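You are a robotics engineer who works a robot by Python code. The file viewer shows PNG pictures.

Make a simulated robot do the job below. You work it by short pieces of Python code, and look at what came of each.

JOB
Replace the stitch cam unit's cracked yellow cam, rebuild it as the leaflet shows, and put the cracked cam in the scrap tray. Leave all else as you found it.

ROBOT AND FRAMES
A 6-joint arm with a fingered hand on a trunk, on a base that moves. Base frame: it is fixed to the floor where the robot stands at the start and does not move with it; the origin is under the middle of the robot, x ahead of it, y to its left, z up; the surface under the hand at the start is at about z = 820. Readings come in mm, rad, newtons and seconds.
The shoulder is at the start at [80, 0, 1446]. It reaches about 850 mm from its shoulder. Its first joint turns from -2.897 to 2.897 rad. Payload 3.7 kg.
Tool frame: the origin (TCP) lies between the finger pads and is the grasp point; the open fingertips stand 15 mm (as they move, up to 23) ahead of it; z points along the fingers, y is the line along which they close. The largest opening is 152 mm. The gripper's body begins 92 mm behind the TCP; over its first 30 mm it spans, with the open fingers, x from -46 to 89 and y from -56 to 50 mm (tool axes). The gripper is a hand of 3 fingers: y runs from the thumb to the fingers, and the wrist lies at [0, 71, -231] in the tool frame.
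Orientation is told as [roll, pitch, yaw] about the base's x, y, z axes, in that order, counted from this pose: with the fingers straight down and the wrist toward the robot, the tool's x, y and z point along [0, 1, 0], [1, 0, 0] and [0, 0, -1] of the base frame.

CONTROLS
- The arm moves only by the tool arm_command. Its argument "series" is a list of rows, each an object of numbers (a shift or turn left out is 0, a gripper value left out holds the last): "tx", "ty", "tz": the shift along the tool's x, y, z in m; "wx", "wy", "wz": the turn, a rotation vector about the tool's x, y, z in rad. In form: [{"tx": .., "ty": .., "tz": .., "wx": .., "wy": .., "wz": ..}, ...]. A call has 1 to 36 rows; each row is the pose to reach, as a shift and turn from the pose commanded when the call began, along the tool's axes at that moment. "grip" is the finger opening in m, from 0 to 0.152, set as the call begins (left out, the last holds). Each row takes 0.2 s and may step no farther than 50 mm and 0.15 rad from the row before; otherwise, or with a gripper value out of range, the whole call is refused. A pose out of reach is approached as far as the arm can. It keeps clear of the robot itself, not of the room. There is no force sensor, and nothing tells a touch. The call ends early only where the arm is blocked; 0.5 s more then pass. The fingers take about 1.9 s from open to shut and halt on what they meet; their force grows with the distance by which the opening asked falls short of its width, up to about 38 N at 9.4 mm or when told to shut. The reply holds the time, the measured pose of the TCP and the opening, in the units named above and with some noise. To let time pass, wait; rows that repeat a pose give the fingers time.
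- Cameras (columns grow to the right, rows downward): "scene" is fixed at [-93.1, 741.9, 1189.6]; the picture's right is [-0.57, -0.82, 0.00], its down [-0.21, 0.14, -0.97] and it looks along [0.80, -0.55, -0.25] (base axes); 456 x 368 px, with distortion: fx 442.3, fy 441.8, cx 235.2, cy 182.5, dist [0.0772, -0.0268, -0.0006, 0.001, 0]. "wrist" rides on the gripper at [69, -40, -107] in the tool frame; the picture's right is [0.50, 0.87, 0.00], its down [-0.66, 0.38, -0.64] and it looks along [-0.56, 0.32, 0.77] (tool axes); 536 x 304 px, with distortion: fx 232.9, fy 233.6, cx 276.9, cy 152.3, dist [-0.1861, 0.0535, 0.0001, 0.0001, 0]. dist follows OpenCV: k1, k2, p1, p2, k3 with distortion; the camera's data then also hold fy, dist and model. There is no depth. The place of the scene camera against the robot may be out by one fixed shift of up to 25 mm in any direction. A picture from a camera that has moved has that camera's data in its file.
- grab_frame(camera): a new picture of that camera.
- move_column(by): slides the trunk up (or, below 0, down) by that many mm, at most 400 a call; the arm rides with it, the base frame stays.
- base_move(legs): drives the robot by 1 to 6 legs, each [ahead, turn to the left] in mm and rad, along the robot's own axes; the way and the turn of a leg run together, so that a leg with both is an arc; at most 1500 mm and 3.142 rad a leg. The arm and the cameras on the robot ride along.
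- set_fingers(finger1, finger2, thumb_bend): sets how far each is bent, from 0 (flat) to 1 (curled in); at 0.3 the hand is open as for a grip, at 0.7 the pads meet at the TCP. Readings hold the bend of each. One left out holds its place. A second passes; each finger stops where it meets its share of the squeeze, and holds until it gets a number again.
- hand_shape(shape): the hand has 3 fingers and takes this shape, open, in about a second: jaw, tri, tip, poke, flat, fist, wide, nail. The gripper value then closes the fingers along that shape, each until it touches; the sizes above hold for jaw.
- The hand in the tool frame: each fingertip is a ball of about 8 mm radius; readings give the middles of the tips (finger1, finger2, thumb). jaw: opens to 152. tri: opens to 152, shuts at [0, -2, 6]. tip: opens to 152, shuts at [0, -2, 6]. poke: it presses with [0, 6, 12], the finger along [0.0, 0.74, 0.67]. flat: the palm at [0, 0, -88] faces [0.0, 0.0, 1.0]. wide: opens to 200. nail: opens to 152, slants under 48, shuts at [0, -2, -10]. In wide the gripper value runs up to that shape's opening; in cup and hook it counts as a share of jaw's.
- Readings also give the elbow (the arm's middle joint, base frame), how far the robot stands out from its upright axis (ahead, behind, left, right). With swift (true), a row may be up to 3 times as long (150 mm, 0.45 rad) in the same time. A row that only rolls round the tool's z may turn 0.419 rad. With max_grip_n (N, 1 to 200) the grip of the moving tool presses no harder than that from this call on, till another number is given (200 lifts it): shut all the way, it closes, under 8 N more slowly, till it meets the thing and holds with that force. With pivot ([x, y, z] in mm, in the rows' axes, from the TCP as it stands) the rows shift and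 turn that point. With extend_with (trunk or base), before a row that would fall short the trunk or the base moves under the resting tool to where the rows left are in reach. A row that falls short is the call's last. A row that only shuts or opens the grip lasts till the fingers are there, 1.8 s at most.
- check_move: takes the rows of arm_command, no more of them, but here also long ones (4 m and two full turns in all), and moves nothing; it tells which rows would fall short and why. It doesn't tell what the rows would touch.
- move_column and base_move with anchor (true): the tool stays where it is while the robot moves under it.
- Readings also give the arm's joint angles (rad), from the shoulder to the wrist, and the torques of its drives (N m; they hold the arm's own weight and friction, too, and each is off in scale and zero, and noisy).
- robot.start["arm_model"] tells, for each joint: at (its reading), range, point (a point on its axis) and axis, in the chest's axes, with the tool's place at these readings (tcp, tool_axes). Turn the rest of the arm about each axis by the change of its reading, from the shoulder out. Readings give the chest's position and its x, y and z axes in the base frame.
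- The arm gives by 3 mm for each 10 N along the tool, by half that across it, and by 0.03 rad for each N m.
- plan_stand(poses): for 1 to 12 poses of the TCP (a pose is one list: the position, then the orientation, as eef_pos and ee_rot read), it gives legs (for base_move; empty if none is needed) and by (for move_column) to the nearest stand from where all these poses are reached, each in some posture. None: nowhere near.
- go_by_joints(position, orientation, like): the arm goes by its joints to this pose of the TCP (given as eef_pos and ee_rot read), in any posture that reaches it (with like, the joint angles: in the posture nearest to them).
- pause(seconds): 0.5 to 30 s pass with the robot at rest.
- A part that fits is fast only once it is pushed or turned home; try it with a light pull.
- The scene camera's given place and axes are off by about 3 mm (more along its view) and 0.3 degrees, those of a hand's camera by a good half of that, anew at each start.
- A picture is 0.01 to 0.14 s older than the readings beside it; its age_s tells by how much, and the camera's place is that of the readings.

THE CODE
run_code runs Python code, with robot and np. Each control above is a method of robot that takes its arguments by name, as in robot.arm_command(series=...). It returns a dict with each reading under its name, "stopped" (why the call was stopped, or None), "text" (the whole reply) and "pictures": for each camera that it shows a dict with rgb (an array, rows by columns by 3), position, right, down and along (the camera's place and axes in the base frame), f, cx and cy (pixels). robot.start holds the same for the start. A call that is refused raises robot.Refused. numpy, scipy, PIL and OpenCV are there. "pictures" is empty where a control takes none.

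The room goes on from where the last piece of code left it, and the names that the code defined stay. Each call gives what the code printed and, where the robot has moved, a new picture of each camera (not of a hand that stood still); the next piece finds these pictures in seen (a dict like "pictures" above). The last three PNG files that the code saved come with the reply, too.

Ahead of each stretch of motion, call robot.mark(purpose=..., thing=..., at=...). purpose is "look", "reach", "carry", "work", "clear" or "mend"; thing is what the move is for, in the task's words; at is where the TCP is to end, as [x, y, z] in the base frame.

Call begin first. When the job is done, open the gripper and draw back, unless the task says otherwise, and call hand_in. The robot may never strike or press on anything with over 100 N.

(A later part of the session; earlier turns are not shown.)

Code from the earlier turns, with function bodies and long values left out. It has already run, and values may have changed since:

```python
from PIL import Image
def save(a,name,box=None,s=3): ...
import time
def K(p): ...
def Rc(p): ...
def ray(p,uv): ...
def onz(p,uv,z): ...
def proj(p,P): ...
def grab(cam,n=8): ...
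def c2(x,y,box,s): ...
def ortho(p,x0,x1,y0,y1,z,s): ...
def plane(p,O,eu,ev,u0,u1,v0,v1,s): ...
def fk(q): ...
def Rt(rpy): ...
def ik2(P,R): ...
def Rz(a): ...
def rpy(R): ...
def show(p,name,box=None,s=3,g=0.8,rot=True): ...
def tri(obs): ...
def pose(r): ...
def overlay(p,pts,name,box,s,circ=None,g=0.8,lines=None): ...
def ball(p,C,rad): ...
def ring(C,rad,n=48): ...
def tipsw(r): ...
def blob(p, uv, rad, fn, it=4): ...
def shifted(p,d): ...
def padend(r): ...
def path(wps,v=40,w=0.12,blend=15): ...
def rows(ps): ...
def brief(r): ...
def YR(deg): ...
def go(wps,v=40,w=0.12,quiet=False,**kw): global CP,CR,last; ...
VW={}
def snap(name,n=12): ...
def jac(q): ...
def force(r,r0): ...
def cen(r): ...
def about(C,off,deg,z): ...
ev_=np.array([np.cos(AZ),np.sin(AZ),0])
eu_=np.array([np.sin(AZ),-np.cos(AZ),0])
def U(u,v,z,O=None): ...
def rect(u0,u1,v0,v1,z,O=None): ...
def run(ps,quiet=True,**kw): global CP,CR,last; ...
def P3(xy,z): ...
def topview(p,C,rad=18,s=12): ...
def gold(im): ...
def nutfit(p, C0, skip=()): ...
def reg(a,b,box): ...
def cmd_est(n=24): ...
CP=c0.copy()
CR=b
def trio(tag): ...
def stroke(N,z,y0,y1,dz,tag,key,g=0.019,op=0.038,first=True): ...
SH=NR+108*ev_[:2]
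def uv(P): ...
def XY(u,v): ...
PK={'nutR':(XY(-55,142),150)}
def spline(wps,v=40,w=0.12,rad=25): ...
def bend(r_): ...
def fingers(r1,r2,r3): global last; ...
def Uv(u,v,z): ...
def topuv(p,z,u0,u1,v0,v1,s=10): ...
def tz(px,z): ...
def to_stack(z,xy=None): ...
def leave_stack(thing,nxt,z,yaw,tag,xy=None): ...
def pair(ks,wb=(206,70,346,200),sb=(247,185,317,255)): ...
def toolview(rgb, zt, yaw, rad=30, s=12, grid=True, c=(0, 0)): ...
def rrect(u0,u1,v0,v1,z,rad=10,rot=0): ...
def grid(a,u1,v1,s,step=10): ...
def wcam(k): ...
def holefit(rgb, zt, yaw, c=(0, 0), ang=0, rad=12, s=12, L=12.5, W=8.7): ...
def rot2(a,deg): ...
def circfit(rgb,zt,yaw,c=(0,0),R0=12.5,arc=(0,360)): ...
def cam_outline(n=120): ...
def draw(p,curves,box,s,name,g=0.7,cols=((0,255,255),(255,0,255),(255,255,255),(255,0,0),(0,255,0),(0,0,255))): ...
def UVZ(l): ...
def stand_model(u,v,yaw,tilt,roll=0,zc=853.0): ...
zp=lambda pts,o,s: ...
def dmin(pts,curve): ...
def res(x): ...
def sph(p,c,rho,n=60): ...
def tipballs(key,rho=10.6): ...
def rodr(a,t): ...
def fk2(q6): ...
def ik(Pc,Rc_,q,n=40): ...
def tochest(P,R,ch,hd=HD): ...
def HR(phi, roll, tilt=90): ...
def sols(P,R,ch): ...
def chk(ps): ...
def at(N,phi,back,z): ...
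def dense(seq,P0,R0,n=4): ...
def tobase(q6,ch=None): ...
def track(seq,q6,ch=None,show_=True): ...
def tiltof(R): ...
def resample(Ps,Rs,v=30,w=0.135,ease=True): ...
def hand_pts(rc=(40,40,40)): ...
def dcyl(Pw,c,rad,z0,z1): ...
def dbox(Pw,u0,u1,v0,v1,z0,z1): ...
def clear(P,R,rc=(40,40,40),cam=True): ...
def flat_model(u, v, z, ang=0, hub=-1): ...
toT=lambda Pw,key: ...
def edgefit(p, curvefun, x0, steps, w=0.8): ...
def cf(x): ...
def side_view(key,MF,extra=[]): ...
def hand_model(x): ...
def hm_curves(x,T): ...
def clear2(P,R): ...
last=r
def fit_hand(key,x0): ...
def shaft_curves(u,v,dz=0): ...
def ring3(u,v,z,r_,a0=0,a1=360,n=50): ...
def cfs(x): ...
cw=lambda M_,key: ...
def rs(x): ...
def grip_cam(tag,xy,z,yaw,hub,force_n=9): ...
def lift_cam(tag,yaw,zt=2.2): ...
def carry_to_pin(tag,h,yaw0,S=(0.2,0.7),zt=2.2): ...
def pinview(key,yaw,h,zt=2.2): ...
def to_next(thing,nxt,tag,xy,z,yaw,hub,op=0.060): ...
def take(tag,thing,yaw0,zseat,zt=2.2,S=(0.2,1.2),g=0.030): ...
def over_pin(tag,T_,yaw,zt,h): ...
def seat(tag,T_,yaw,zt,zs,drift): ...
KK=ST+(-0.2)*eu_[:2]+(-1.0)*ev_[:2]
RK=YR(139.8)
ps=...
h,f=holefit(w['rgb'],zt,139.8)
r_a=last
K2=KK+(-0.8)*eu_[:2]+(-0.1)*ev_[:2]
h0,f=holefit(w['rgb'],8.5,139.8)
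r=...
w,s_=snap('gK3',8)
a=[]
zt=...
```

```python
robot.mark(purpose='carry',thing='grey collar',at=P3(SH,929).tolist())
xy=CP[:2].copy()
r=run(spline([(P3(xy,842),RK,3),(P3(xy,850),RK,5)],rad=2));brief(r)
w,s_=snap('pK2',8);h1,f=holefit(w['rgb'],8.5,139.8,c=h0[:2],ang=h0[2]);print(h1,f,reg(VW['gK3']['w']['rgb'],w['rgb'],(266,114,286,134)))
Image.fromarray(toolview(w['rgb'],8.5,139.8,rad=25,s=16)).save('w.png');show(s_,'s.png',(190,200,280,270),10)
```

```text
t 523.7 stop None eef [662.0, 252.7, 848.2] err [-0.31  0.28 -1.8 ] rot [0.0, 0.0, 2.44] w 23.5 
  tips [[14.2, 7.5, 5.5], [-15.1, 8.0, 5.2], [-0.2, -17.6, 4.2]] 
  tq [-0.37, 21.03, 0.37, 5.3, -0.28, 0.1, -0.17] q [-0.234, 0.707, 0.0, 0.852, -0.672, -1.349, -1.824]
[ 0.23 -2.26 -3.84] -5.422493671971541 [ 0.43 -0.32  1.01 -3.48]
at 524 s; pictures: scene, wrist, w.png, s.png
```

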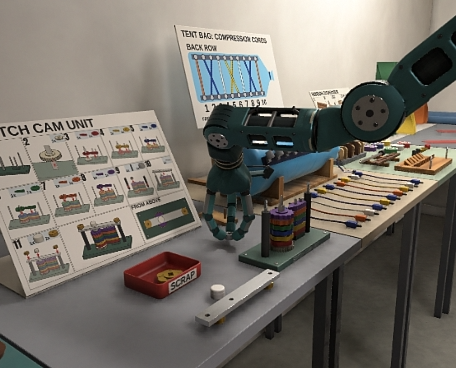

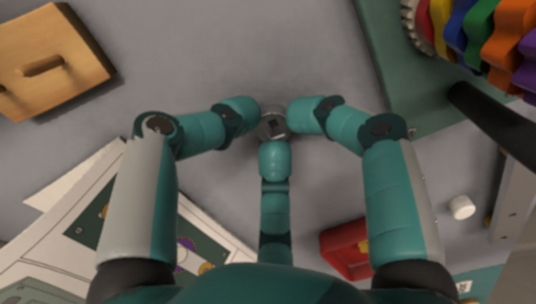

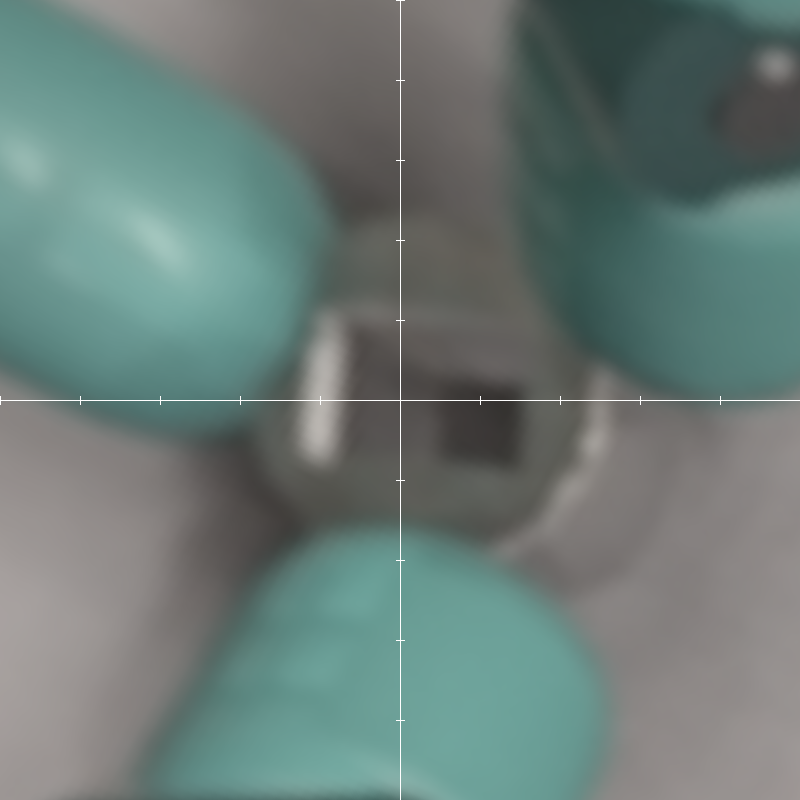

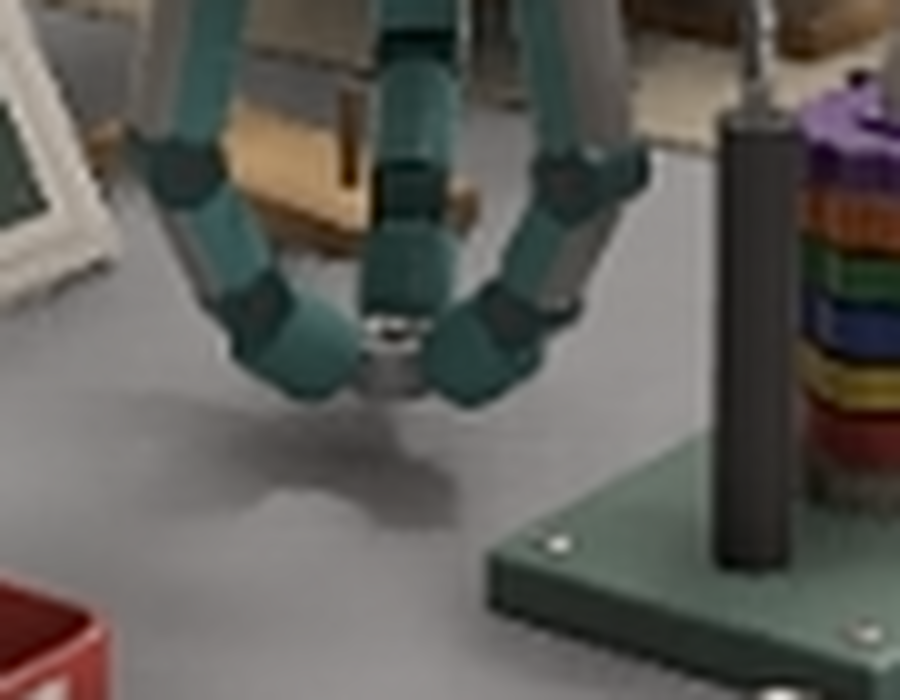

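```python
time.sleep(1.5)
w,s_=snap('pK3',8);h2,f=holefit(w['rgb'],8.5,139.8,c=h0[:2],ang=h0[2]);print(h2,f,reg(VW['pK2']['w']['rgb'],w['rgb'],(266,114,286,134)))
r=robot.grab_frame(camera='wrist');print({k:r[k] for k in r if k in('t','gripper_width','fingertips')})
Image.fromarray(np.hstack([toolview(VW[k]['w']['rgb'],8.5,139.8,rad=18,s=14) for k in('gK3','pK2','pK3')])).save('w.png')
```

```text
[ 0.22 -2.26 -3.55] -5.37022872189733 [-0.   -0.    1.03  0.55]
{}
at 524 s; pictures: w.png
```

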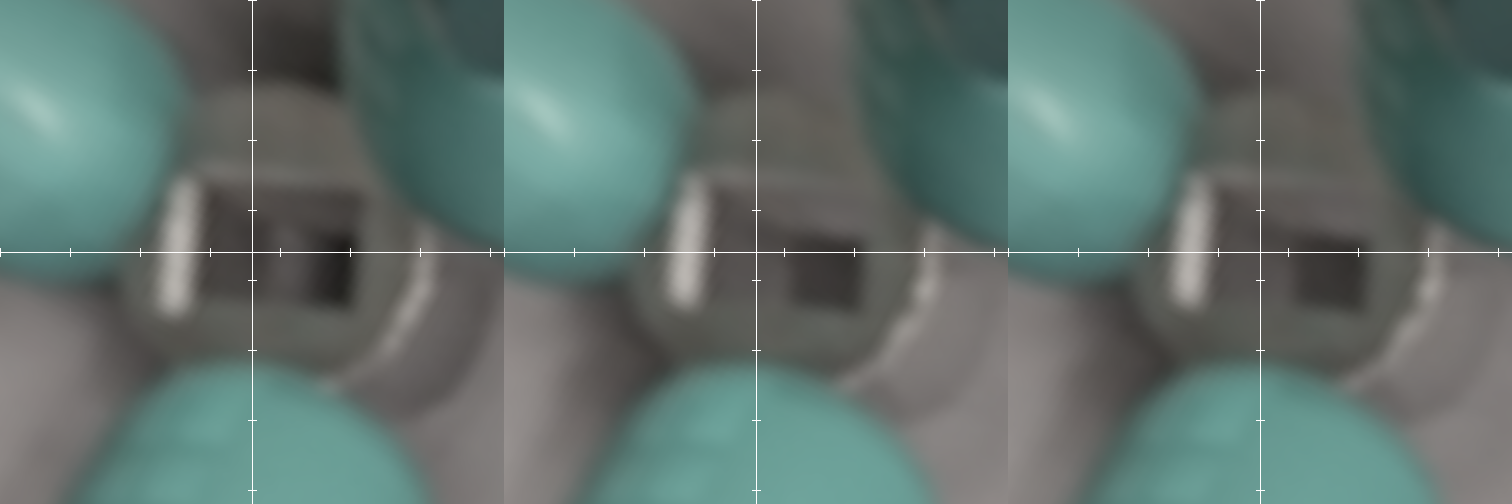

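```python
r=robot.pause(seconds=1.0);last=r
w,s_=snap('pK3',8);h2,f=holefit(w['rgb'],8.5,139.8,c=h0[:2],ang=h0[2]);print(h2,f,reg(VW['pK2']['w']['rgb'],w['rgb'],(266,114,286,134)))
print(r['t'],r['gripper_width'],r['fingertips'])
Image.fromarray(np.hstack([toolview(VW[k]['w']['rgb'],8.5,139.8,rad=18,s=14) for k in('gK3','pK2','pK3')])).save('w.png')
```

```text
[ 0.22 -2.28 -3.78] -5.411974226392596 [0.01 0.   1.01 0.43]
524.7 23.5 [[14.2, 7.5, 5.5], [-15.1, 8.0, 5.2], [-0.2, -17.6, 4.2]]
at 525 s; pictures: scene, wrist, w.png
```

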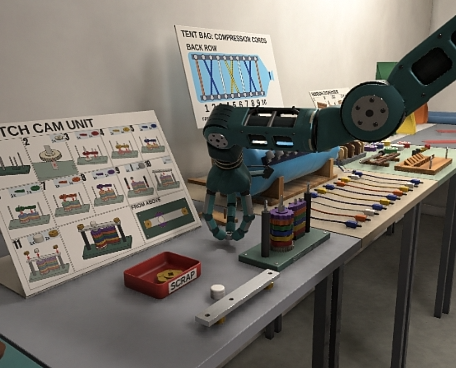

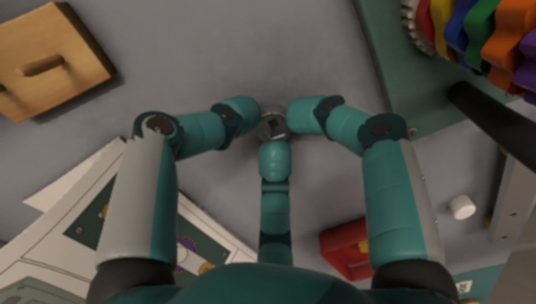

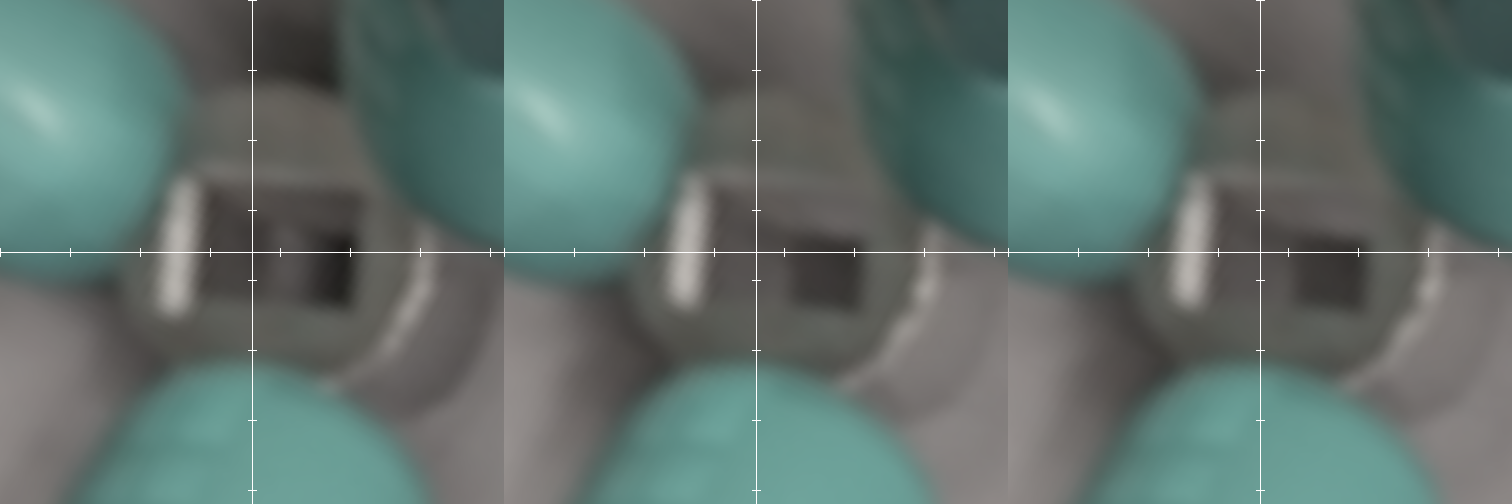

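```python
h=h2.copy();yaw0=139.8;S=(0.1,1.2);zt=8.7
yawK=yaw0-h[2]-0.6;hK=np.r_[rot2(h[:2]+[0.15,0.3],yawK-yaw0),0];TK=XY(S[0]-hK[0],S[1]-hK[1]);R_=YR(yawK);xy=CP[:2].copy()
print(yawK,hK,uv(TK))
r=run(spline([(P3(xy,938),R_,24),(P3(XY(82,16),974),R_,28),(P3(XY(12,4),974),R_,26),(P3(TK,967),R_,8),(P3(TK,964.5),R_,4)],rad=30));brief(r)
w,s_=snap('hK2',8);h1,f=holefit(w['rgb'],8.5,yawK,c=hK[:2]);print(h1,f,reg(VW['pK3']['w']['rgb'],w['rgb'],(266,114,286,134)))
save(pinview('hK2',yawK,h1,zt),'w.png',None,1);draw(s_,[],(255,165,315,225),14,'s.png')
```

```text
142.9754715261236 [ 0.48 -1.95  0.  ] [-0.38  3.15]
t 527.4 stop None eef [561.0, 195.7, 962.3] err [-0.62 -0.63 -2.2 ] rot [-0.003, -0.002, 2.494] w 23.5 
  tips [[14.2, 7.5, 5.5], [-15.1, 8.0, 5.2], [-0.2, -17.6, 4.2]] 
  tq [-0.41, 15.65, 0.29, 4.73, -0.22, 0.46, -0.09] q [-0.239, 0.401, 0.0, 1.859, -0.675, -1.878, -2.292]
[ 1.06 -2.39 -3.06] -5.6447530495790925 [ 7.35 -5.45  0.22 30.64]
at 527 s; pictures: scene, wrist, w.png, s.png
```

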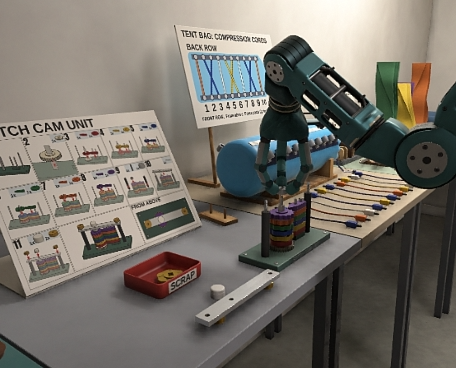

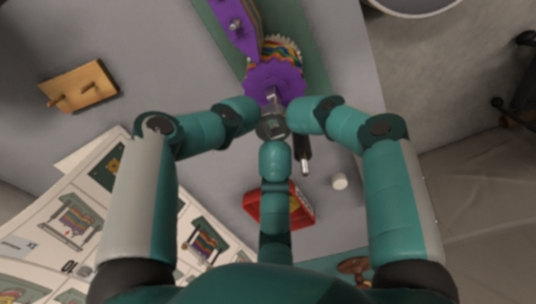

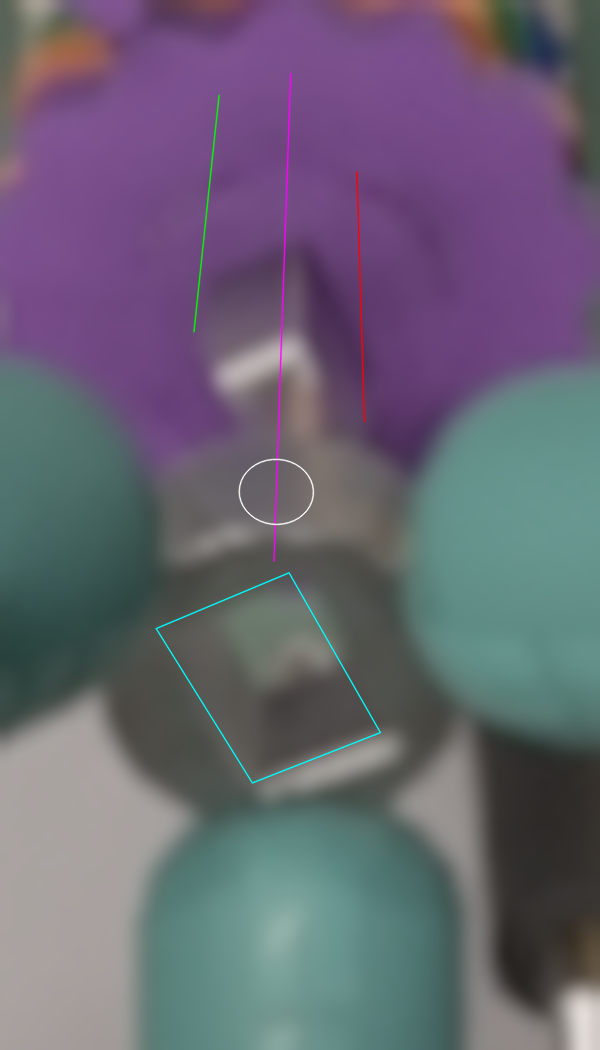

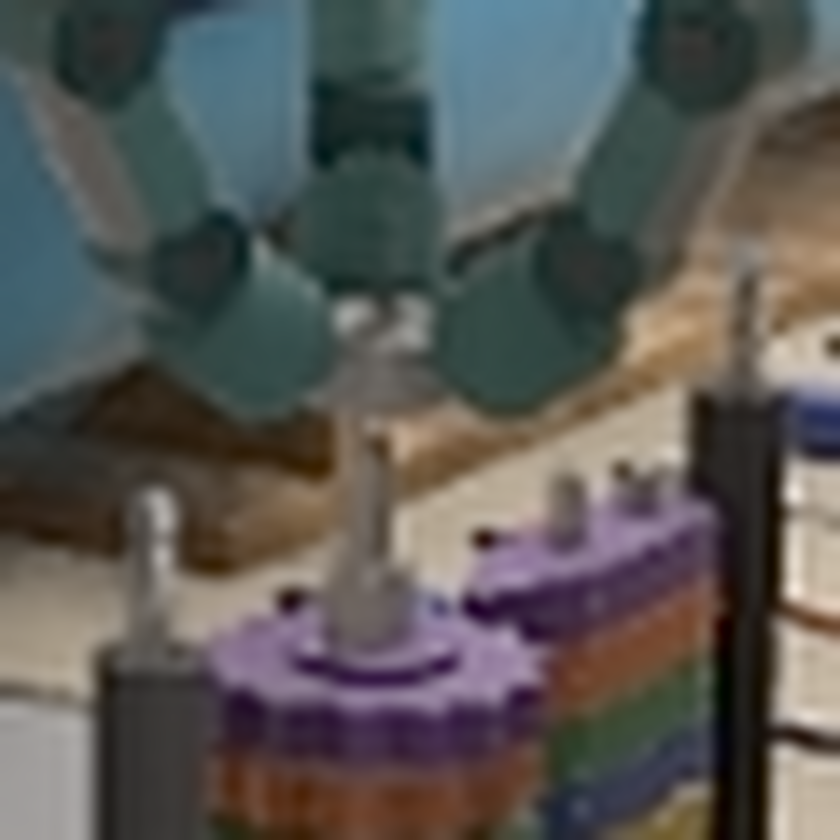

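```python
r_a=last
r=run(spline([(P3(TK,957),R_,3),(P3(TK,945),R_,5)],rad=2));print(force(r,r_a),np.array(r['eef_pos'])-CP,r['fingertips'])
w,s_=snap('iK',10);h1,f=holefit(w['rgb'],8.5,yawK,c=hK[:2]);print(h1,f)
save(pinview('iK',yawK,hK,zt),'w.png',None,1);draw(s_,[],(255,175,315,235),14,'s.png')
Image.fromarray(toolview(w['rgb'],8.5,yawK,rad=25,s=16)).save('t.png')
```

```text
[-0.35  0.23  1.57] [-0.92  0.97 -0.2 ] [[14.2, 7.5, 5.5], [-14.1, 7.5, 3.9], [-0.2, -17.6, 4.2]]
[ 1.51 -2.29  0.54] -5.536098410467624
at 529 s; pictures: scene, wrist, w.png, s.png, t.png
```

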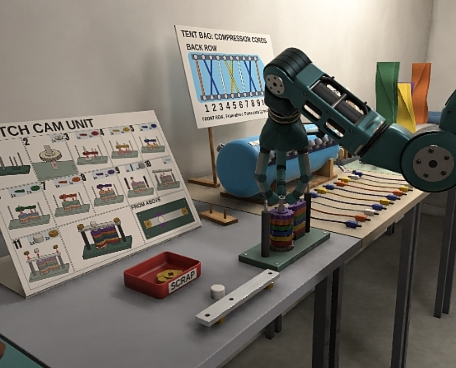

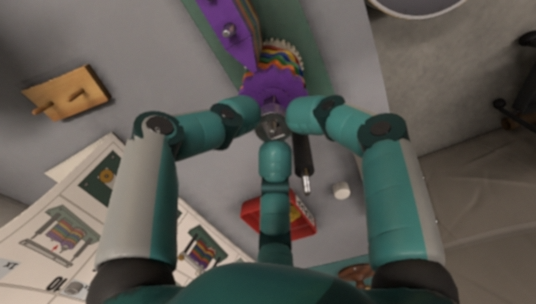

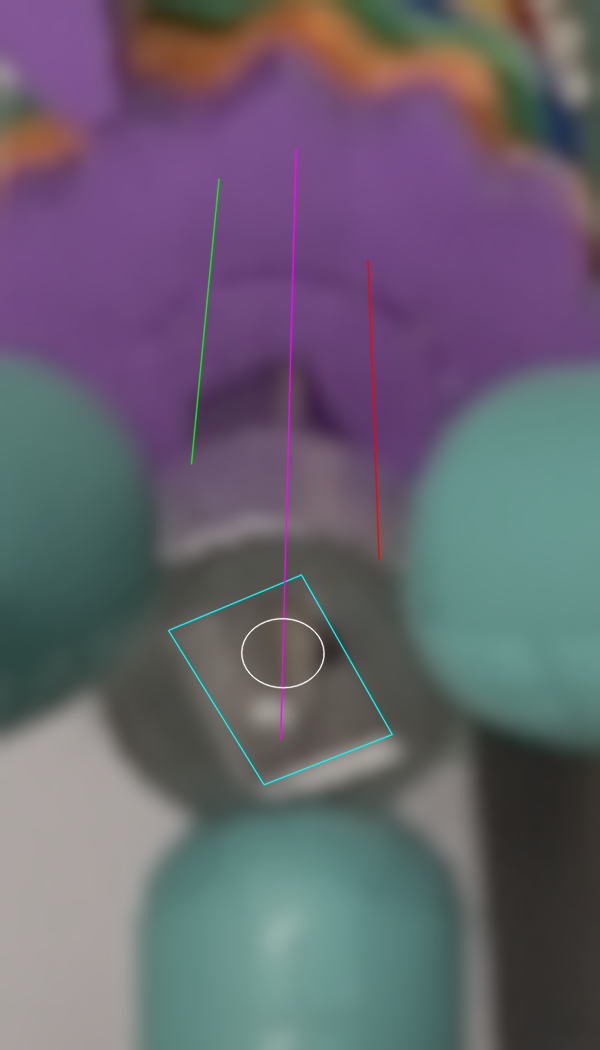

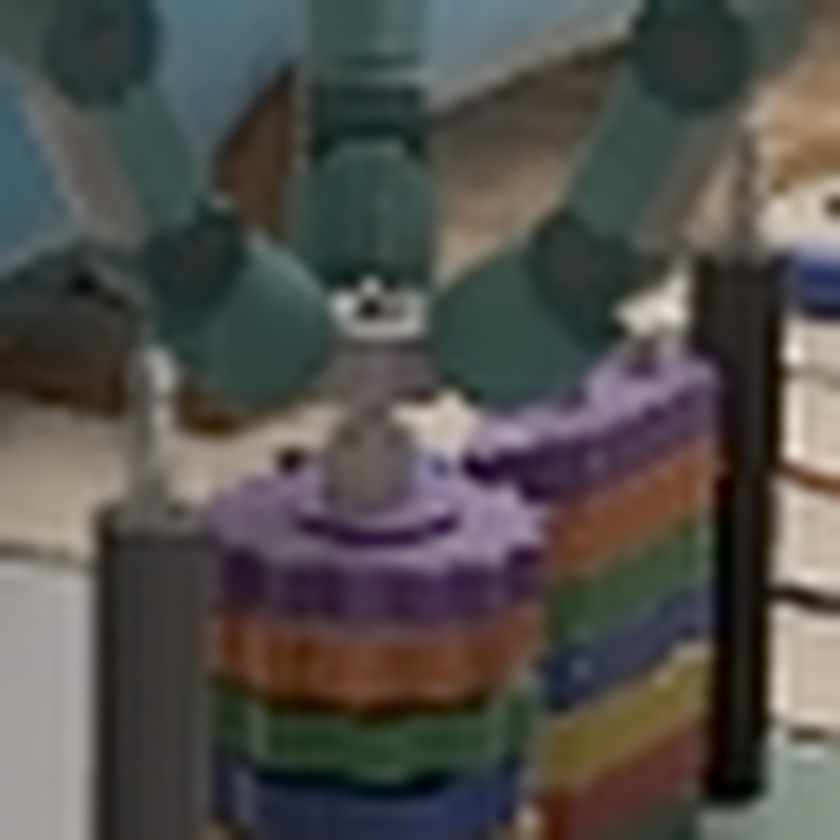

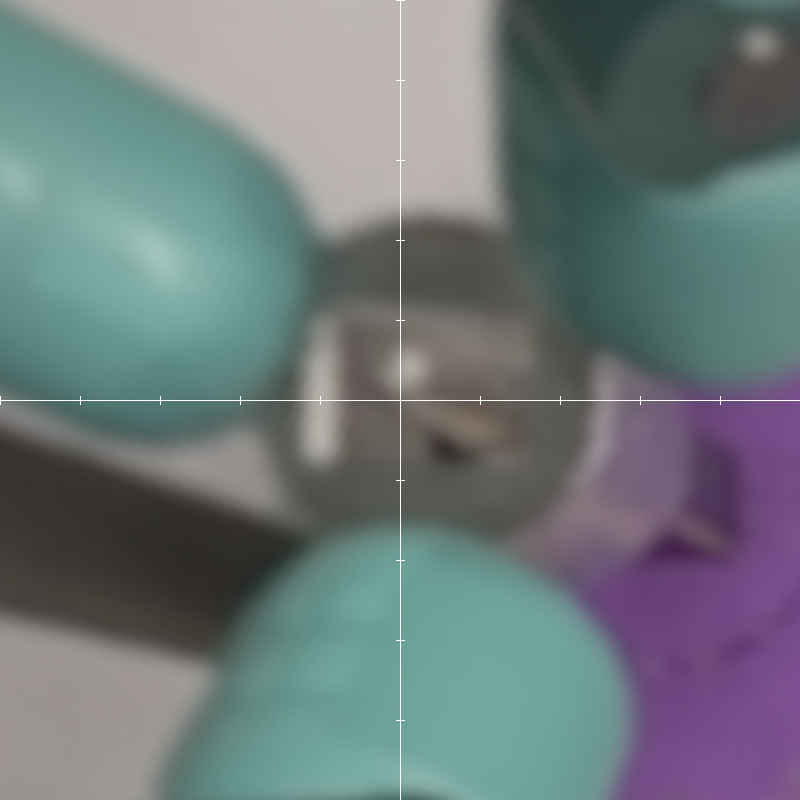

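```python
for key in ('hK2','iK'):
    w=VW[key]['w'];z=VW[key]['CP'][2]-1.1
    print(key,circfit(w['rgb'],z-909,yawK,c=hK[:2],R0=12.5,arc=(190,300)), circfit(w['rgb'],8.7,yawK,c=hK[:2],R0=11.0,arc=(215,290)))
print([k for k in VW if k[0] in 'hijs'][-30:])
Image.fromarray(np.hstack([toolview(VW[k]['w']['rgb'],VW[k]['CP'][2]-1.1-909,yawK,rad=20,s=16,c=hK[:2]) for k in('hK2','iK')])).save('t.png')
```

```text
hK2 (array([-1.08,  2.72]), np.float64(-3.4690314362387302)) (array([ 0.44, -0.67]), np.float64(-6.633568378571511))
iK (array([0.1 , 2.45]), np.float64(-3.631283245468037)) (array([ 0.37, -1.03]), np.float64(-6.730165048839464))
['side2', 'side3', 'side4', 'side5', 'side6', 'side7', 'side8', 'side9', 'sd10', 'sd11', 'sd12', 'hU2', 'hU3', 'iU3', 'jU3', 'sU3', 'hG2', 'iG2', 'jG2', 'sG2', 'hO2', 'iO2', 'jO2', 'sO2', 'hP2', 'iP2', 'jP2', 'sP2', 'hK2', 'iK']
at 529 s; pictures: t.png
```

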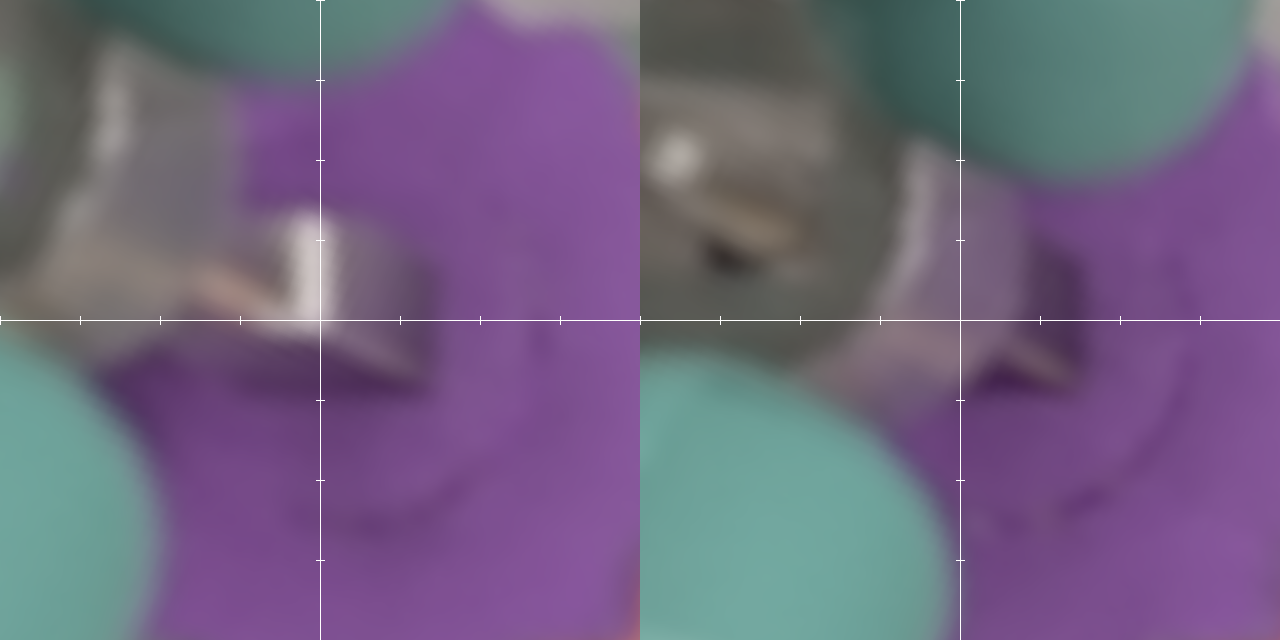

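```python
r_a=last;T2=TK-0.6*ev_[:2]
r=run(spline([(P3(T2,942.5),R_,2),(P3(T2,934.5),R_,2.6)],rad=1));F=force(r,r_a)
w,s_=snap('jK',6);g=reg(VW['iK']['w']['rgb'],w['rgb'],(264,112,288,118));print(F,g,np.array(r['eef_pos'])-CP,r['fingertips'])
Image.fromarray(np.hstack([toolview(VW[k]['w']['rgb'],8.5,yawK,rad=20,s=14) for k in('iK','jK')])).save('t.png');draw(s_,[],(255,175,315,235),14,'s.png')
```

```text
[ 1.26 -0.42 -2.33] [-0.11  0.09  1.14 -7.48] [-1.11  0.64 -1.7 ] [[14.2, 7.5, 5.5], [-14.1, 7.5, 3.9], [-0.2, -17.6, 4.2]]
at 530 s; pictures: scene, wrist, t.png, s.png
```

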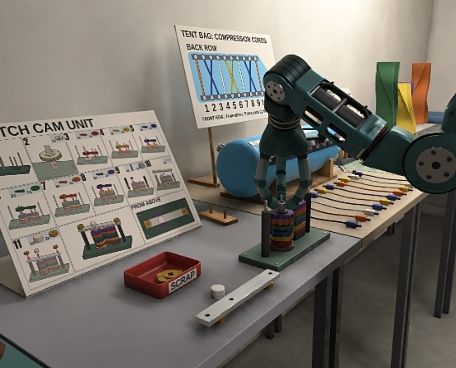

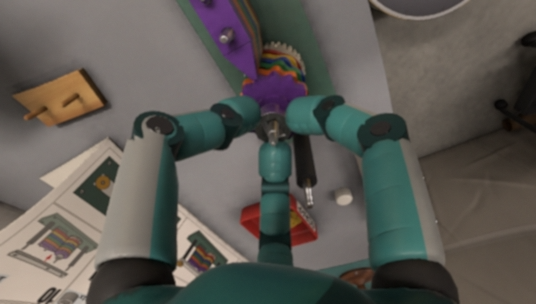

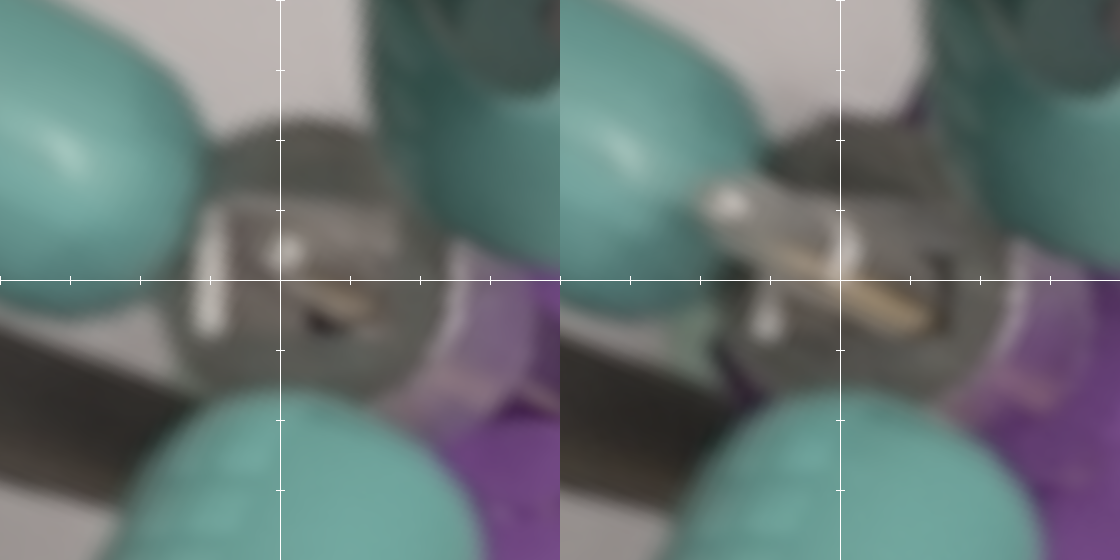

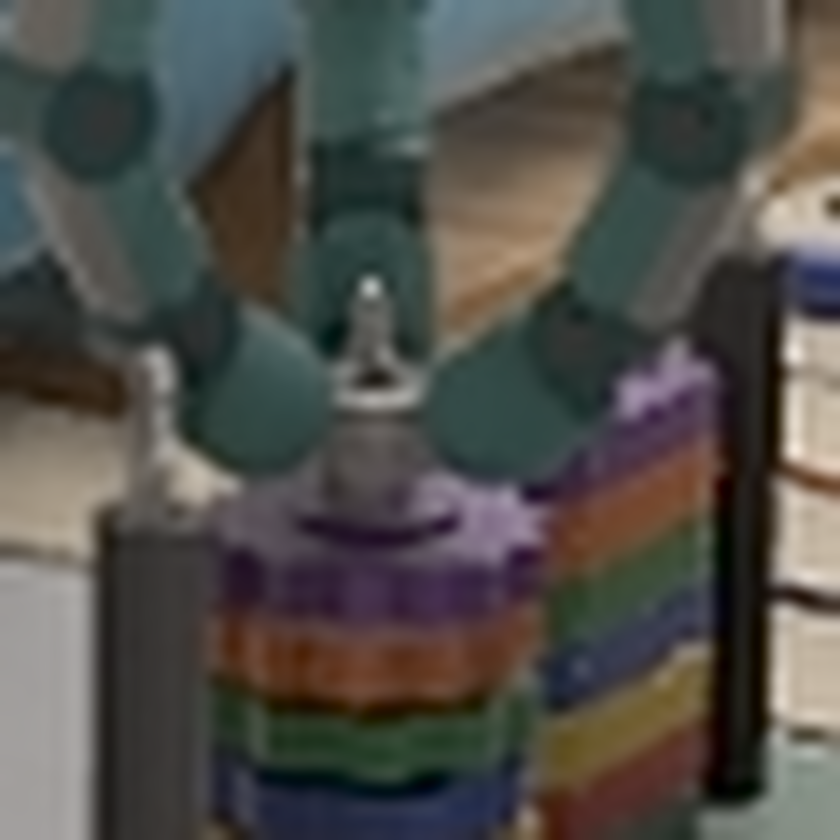

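```python
r=run(spline([(P3(T2,928.8),R_,2.2)],rad=1));F=force(r,r_a)
w,s_=snap('sK',8);g=reg(VW['iK']['w']['rgb'],w['rgb'],(264,112,288,118));print(F,g,np.array(r['eef_pos'])-CP,r['fingertips'])
Image.fromarray(np.hstack([toolview(VW[k]['w']['rgb'],8.5,yawK,rad=20,s=14) for k in('jK','sK')])).save('t.png')
Image.fromarray(np.hstack([draw(VW[k]['s'],[],(260,180,305,230),14,None) for k in('gK','sK')])).save('s.png')
for k in VW:
    if k.endswith('B') or 'pkB' in k or k.startswith('B'): print(k,VW[k]['CP'],np.degrees(rpy(VW[k]['CR'])),VW[k]['r'].get('fingertips'),VW[k]['r'].get('t'))
print(list(VW))
```

```text
[ 0.9  -0.64 -1.82] [ -0.07   0.12   1.29 -18.1 ] [-0.51 -0.56 -1.8 ] [[14.2, 7.5, 5.5], [-14.1, 7.5, 3.9], [-0.2, -17.6, 4.2]]
hB [578.73 171.36 978.  ] [  0.    0.  138.8] [[34.0, 19.7, 7.3], [-34.1, 19.7, 6.6], [-0.1, -38.0, 6.0]] 282.4
aB [578.73 171.36 934.5 ] [  0.    0.  138.8] [[34.0, 19.7, 7.3], [-34.1, 19.7, 6.6], [-0.1, -38.0, 6.0]] 283.6
gB [579.49 171.61 935.  ] [  0.    0.  138.8] [[23.1, 13.0, 7.9], [-19.9, 11.8, 6.0], [0.1, -22.4, 5.9]] 291.0
pB [579.49 171.61 941.  ] [  0.    0.  138.8] [[23.1, 13.0, 7.9], [-20.5, 10.1, 5.8], [0.1, -22.4, 5.9]] 291.9
upB [579.49 171.61 960.  ] [  0.    0.  138.8] [[23.1, 13.0, 7.9], [-20.5, 10.1, 5.8], [0.1, -22.4, 5.9]] 293.4
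pkB0 [452.19 375.52 850.  ] [  0.    0.  138.8] [[23.1, 13.0, 7.9], [-20.5, 10.1, 5.8], [0.4, -22.2, 6.3]] 296.6
pkB1 [451.24 375.19 844.  ] [  0.    0.  138.8] [[23.1, 13.0, 7.9], [-20.5, 10.1, 5.8], [0.4, -22.2, 6.3]] 297.6
pkB2 [451.24 375.19 844.  ] [  0.    0.  138.8] [[25.7, 14.6, 8.1], [-21.9, 12.7, 6.0], [0.0, -26.5, 5.9]] 298.5
['hR', 'aR', 'gR', 'pR', 'pR2', 'tR', 'oR1', 'gR1', 'tR1', 'oR2', 'gR2', 'tR2', 'oR3', 'gR3', 'tR3', 'oR4', 'gR4', 'tR4', 'oR5', 'gR5', 'tR5', 'oR6', 'gR6', 'tR6', 'oR7', 'gR7', 'tR7', 'tR8', 'tR9', 'tR10', 'tR11', 'tR12', 'tR12p', 'tR13', 'tR14', 'freeR', 'upR', 'pkR', 'pkR2', 'pkR3', 'pkRup', 'hL', 'hC', 'gC', 'pC', 'upC', 'pkC', 'pkC2', 'aL', 'gL0', 'tL1', 'tL2', 'tL3', 'tL4', 'tL5', 'tL6', 'tL7', 'tL8', 'tL9', 'tL10', 'tL11', 'tL12', 'tL13', 'tL14', 'freeL', 'upL', 'pkL', 'hB', 'aB', 'gB', 'aB2', 'pB', 'upB', 'pkB0', 'pkB1', 'pkB2', 'hK', 'aK', 'gK', 'pK', 'mK', 'upK', 'pkK', 'pkK2', 'hP', 'aP', 'gP', 'pP', 'upP', 'pkP0', 'pkP', 'stP', 'aO', 'gO', 'pO', 'upO', 'pkO', 'stO', 'aG', 'gG', 'pG', 'upG', 'pkG', 'stG', 'aU', 'gU', 'pU', 'upU', 'pkU', 'stU', 'aY', 'gY', 'pY', 'upY', 'tray', 'tray2', 'hS', 'hovN', 'aN', 'gN', 'pN', 'aN2', 'gN2', 'pN2', 'hN', 'lk1', 'tp0', 'tp1', 'tp2', 'tp3', 'tp4', 'hN3', 'aN3', 'gN3', 'pN3', 'pN4', 'hN4', 'iN4', 'sN4', 'oN4', 'side0', 'side1', 'side2', 'side3', 'side4', 'side5', 'side6', 'side7', 'side8', 'side9', 'sd10', 'sd11', 'sd12', 'rl1', 'rl2', 'rl3', 'rl4', 'rl5', 'rl6', 'rl7', 'hU2', 'aU2', 'gU2', 'pU2', 'hU3', 'iU3', 'jU3', 'kU3', 'sU3', 'lvG2', 'aG2', 'gG2', 'pG2', 'hG2', 'iG2', 'jG2', 'sG2', 'lvO2', 'aO2', 'gO2', 'pO2', 'hO2', 'iO2', 'jO2', 'sO2', 'lvP2', 'aP2', 'gP2', 'pP2', 'hP2', 'iP2', 'jP2', 'sP2', 'lvK2', 'now', 'gK2', 'gK3', 'pK2', 'pK3', 'hK2', 'iK', 'jK', 'sK']
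at 531 s; pictures: scene, wrist, t.png, s.png
```

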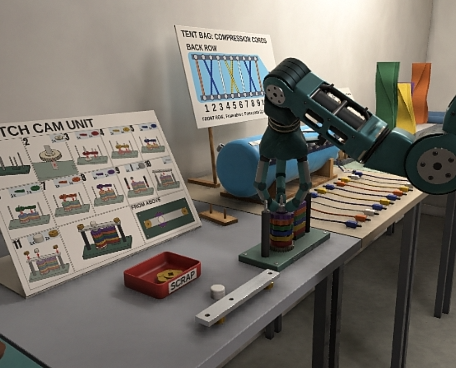

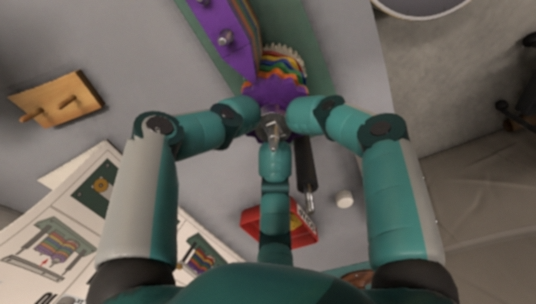

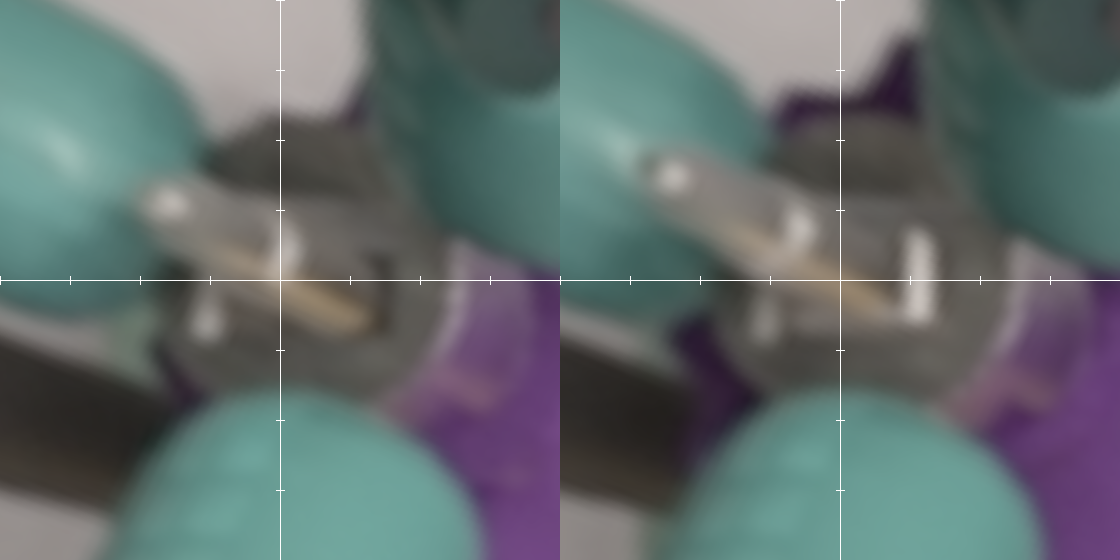

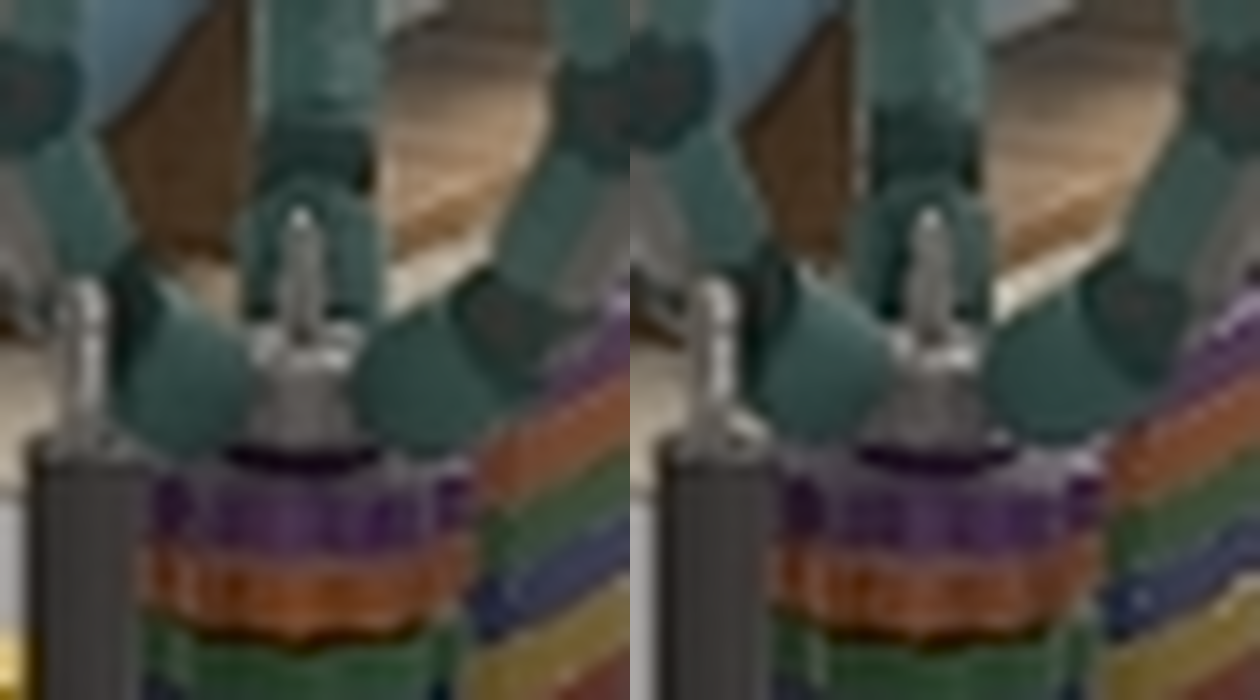

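```python
ks=['aB2','gB','upB','pkB0','pkB1','pkB2']
for k in ks: print(k,VW[k]['CP'],uv(VW[k]['CP']),VW[k]['r'].get('fingertips'),VW[k]['r'].get('t'),VW[k]['r'].get('bend'))
a=[draw(VW[k]['w'],[],(150,0,400,304),2.4,None) for k in ks]
Image.fromarray(np.vstack([np.hstack(a[:3]),np.hstack(a[3:])])).save('w.png')
a=[draw(VW[k]['s'],[],(180,240,300,340),6,None) for k in ['pkB0','pkB1','pkB2','sK']]
Image.fromarray(np.vstack([np.hstack(a[:2]),np.hstack(a[2:])])).save('s.png')
a=[draw(VW[k]['s'],[],(245,165,335,235),8,None) for k in ['aB2','gB','pB','upB']]
Image.fromarray(np.vstack([np.hstack(a[:2]),np.hstack(a[2:])])).save('t.png')
print(PK)
```

```text
aB2 [579.49 171.61 934.5 ] [  8.6 -26. ] [[30.7, 17.5, 6.0], [-31.2, 18.3, 6.5], [-0.3, -35.6, 5.8]] 286.2 [0.56, 0.56, 0.56]
gB [579.49 171.61 935.  ] [  8.6 -26. ] [[23.1, 13.0, 7.9], [-19.9, 11.8, 6.0], [0.1, -22.4, 5.9]] 291.0 [0.6, 0.62, 0.62]
upB [579.49 171.61 960.  ] [  8.6 -26. ] [[23.1, 13.0, 7.9], [-20.5, 10.1, 5.8], [0.1, -22.4, 5.9]] 293.4 [0.6, 0.63, 0.62]
pkB0 [452.19 375.52 850.  ] [-46.4 208. ] [[23.1, 13.0, 7.9], [-20.5, 10.1, 5.8], [0.4, -22.2, 6.3]] 296.6 [0.6, 0.63, 0.62]
pkB1 [451.24 375.19 844.  ] [-47.4 208. ] [[23.1, 13.0, 7.9], [-20.5, 10.1, 5.8], [0.4, -22.2, 6.3]] 297.6 [0.6, 0.63, 0.62]
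pkB2 [451.24 375.19 844.  ] [-47.4 208. ] [[25.7, 14.6, 8.1], [-21.9, 12.7, 6.0], [0.0, -26.5, 5.9]] 298.5 [0.58, 0.61, 0.6]
{'nutR': (array([465.26, 310.25]), 150), 'cap': (array([487.26, 391.65]), 190), 'nutL': (array([422.83, 435.25]), 200), 'bridge': (array([451.24, 375.19]), 138.8)}
at 531 s; pictures: w.png, s.png, t.png
```

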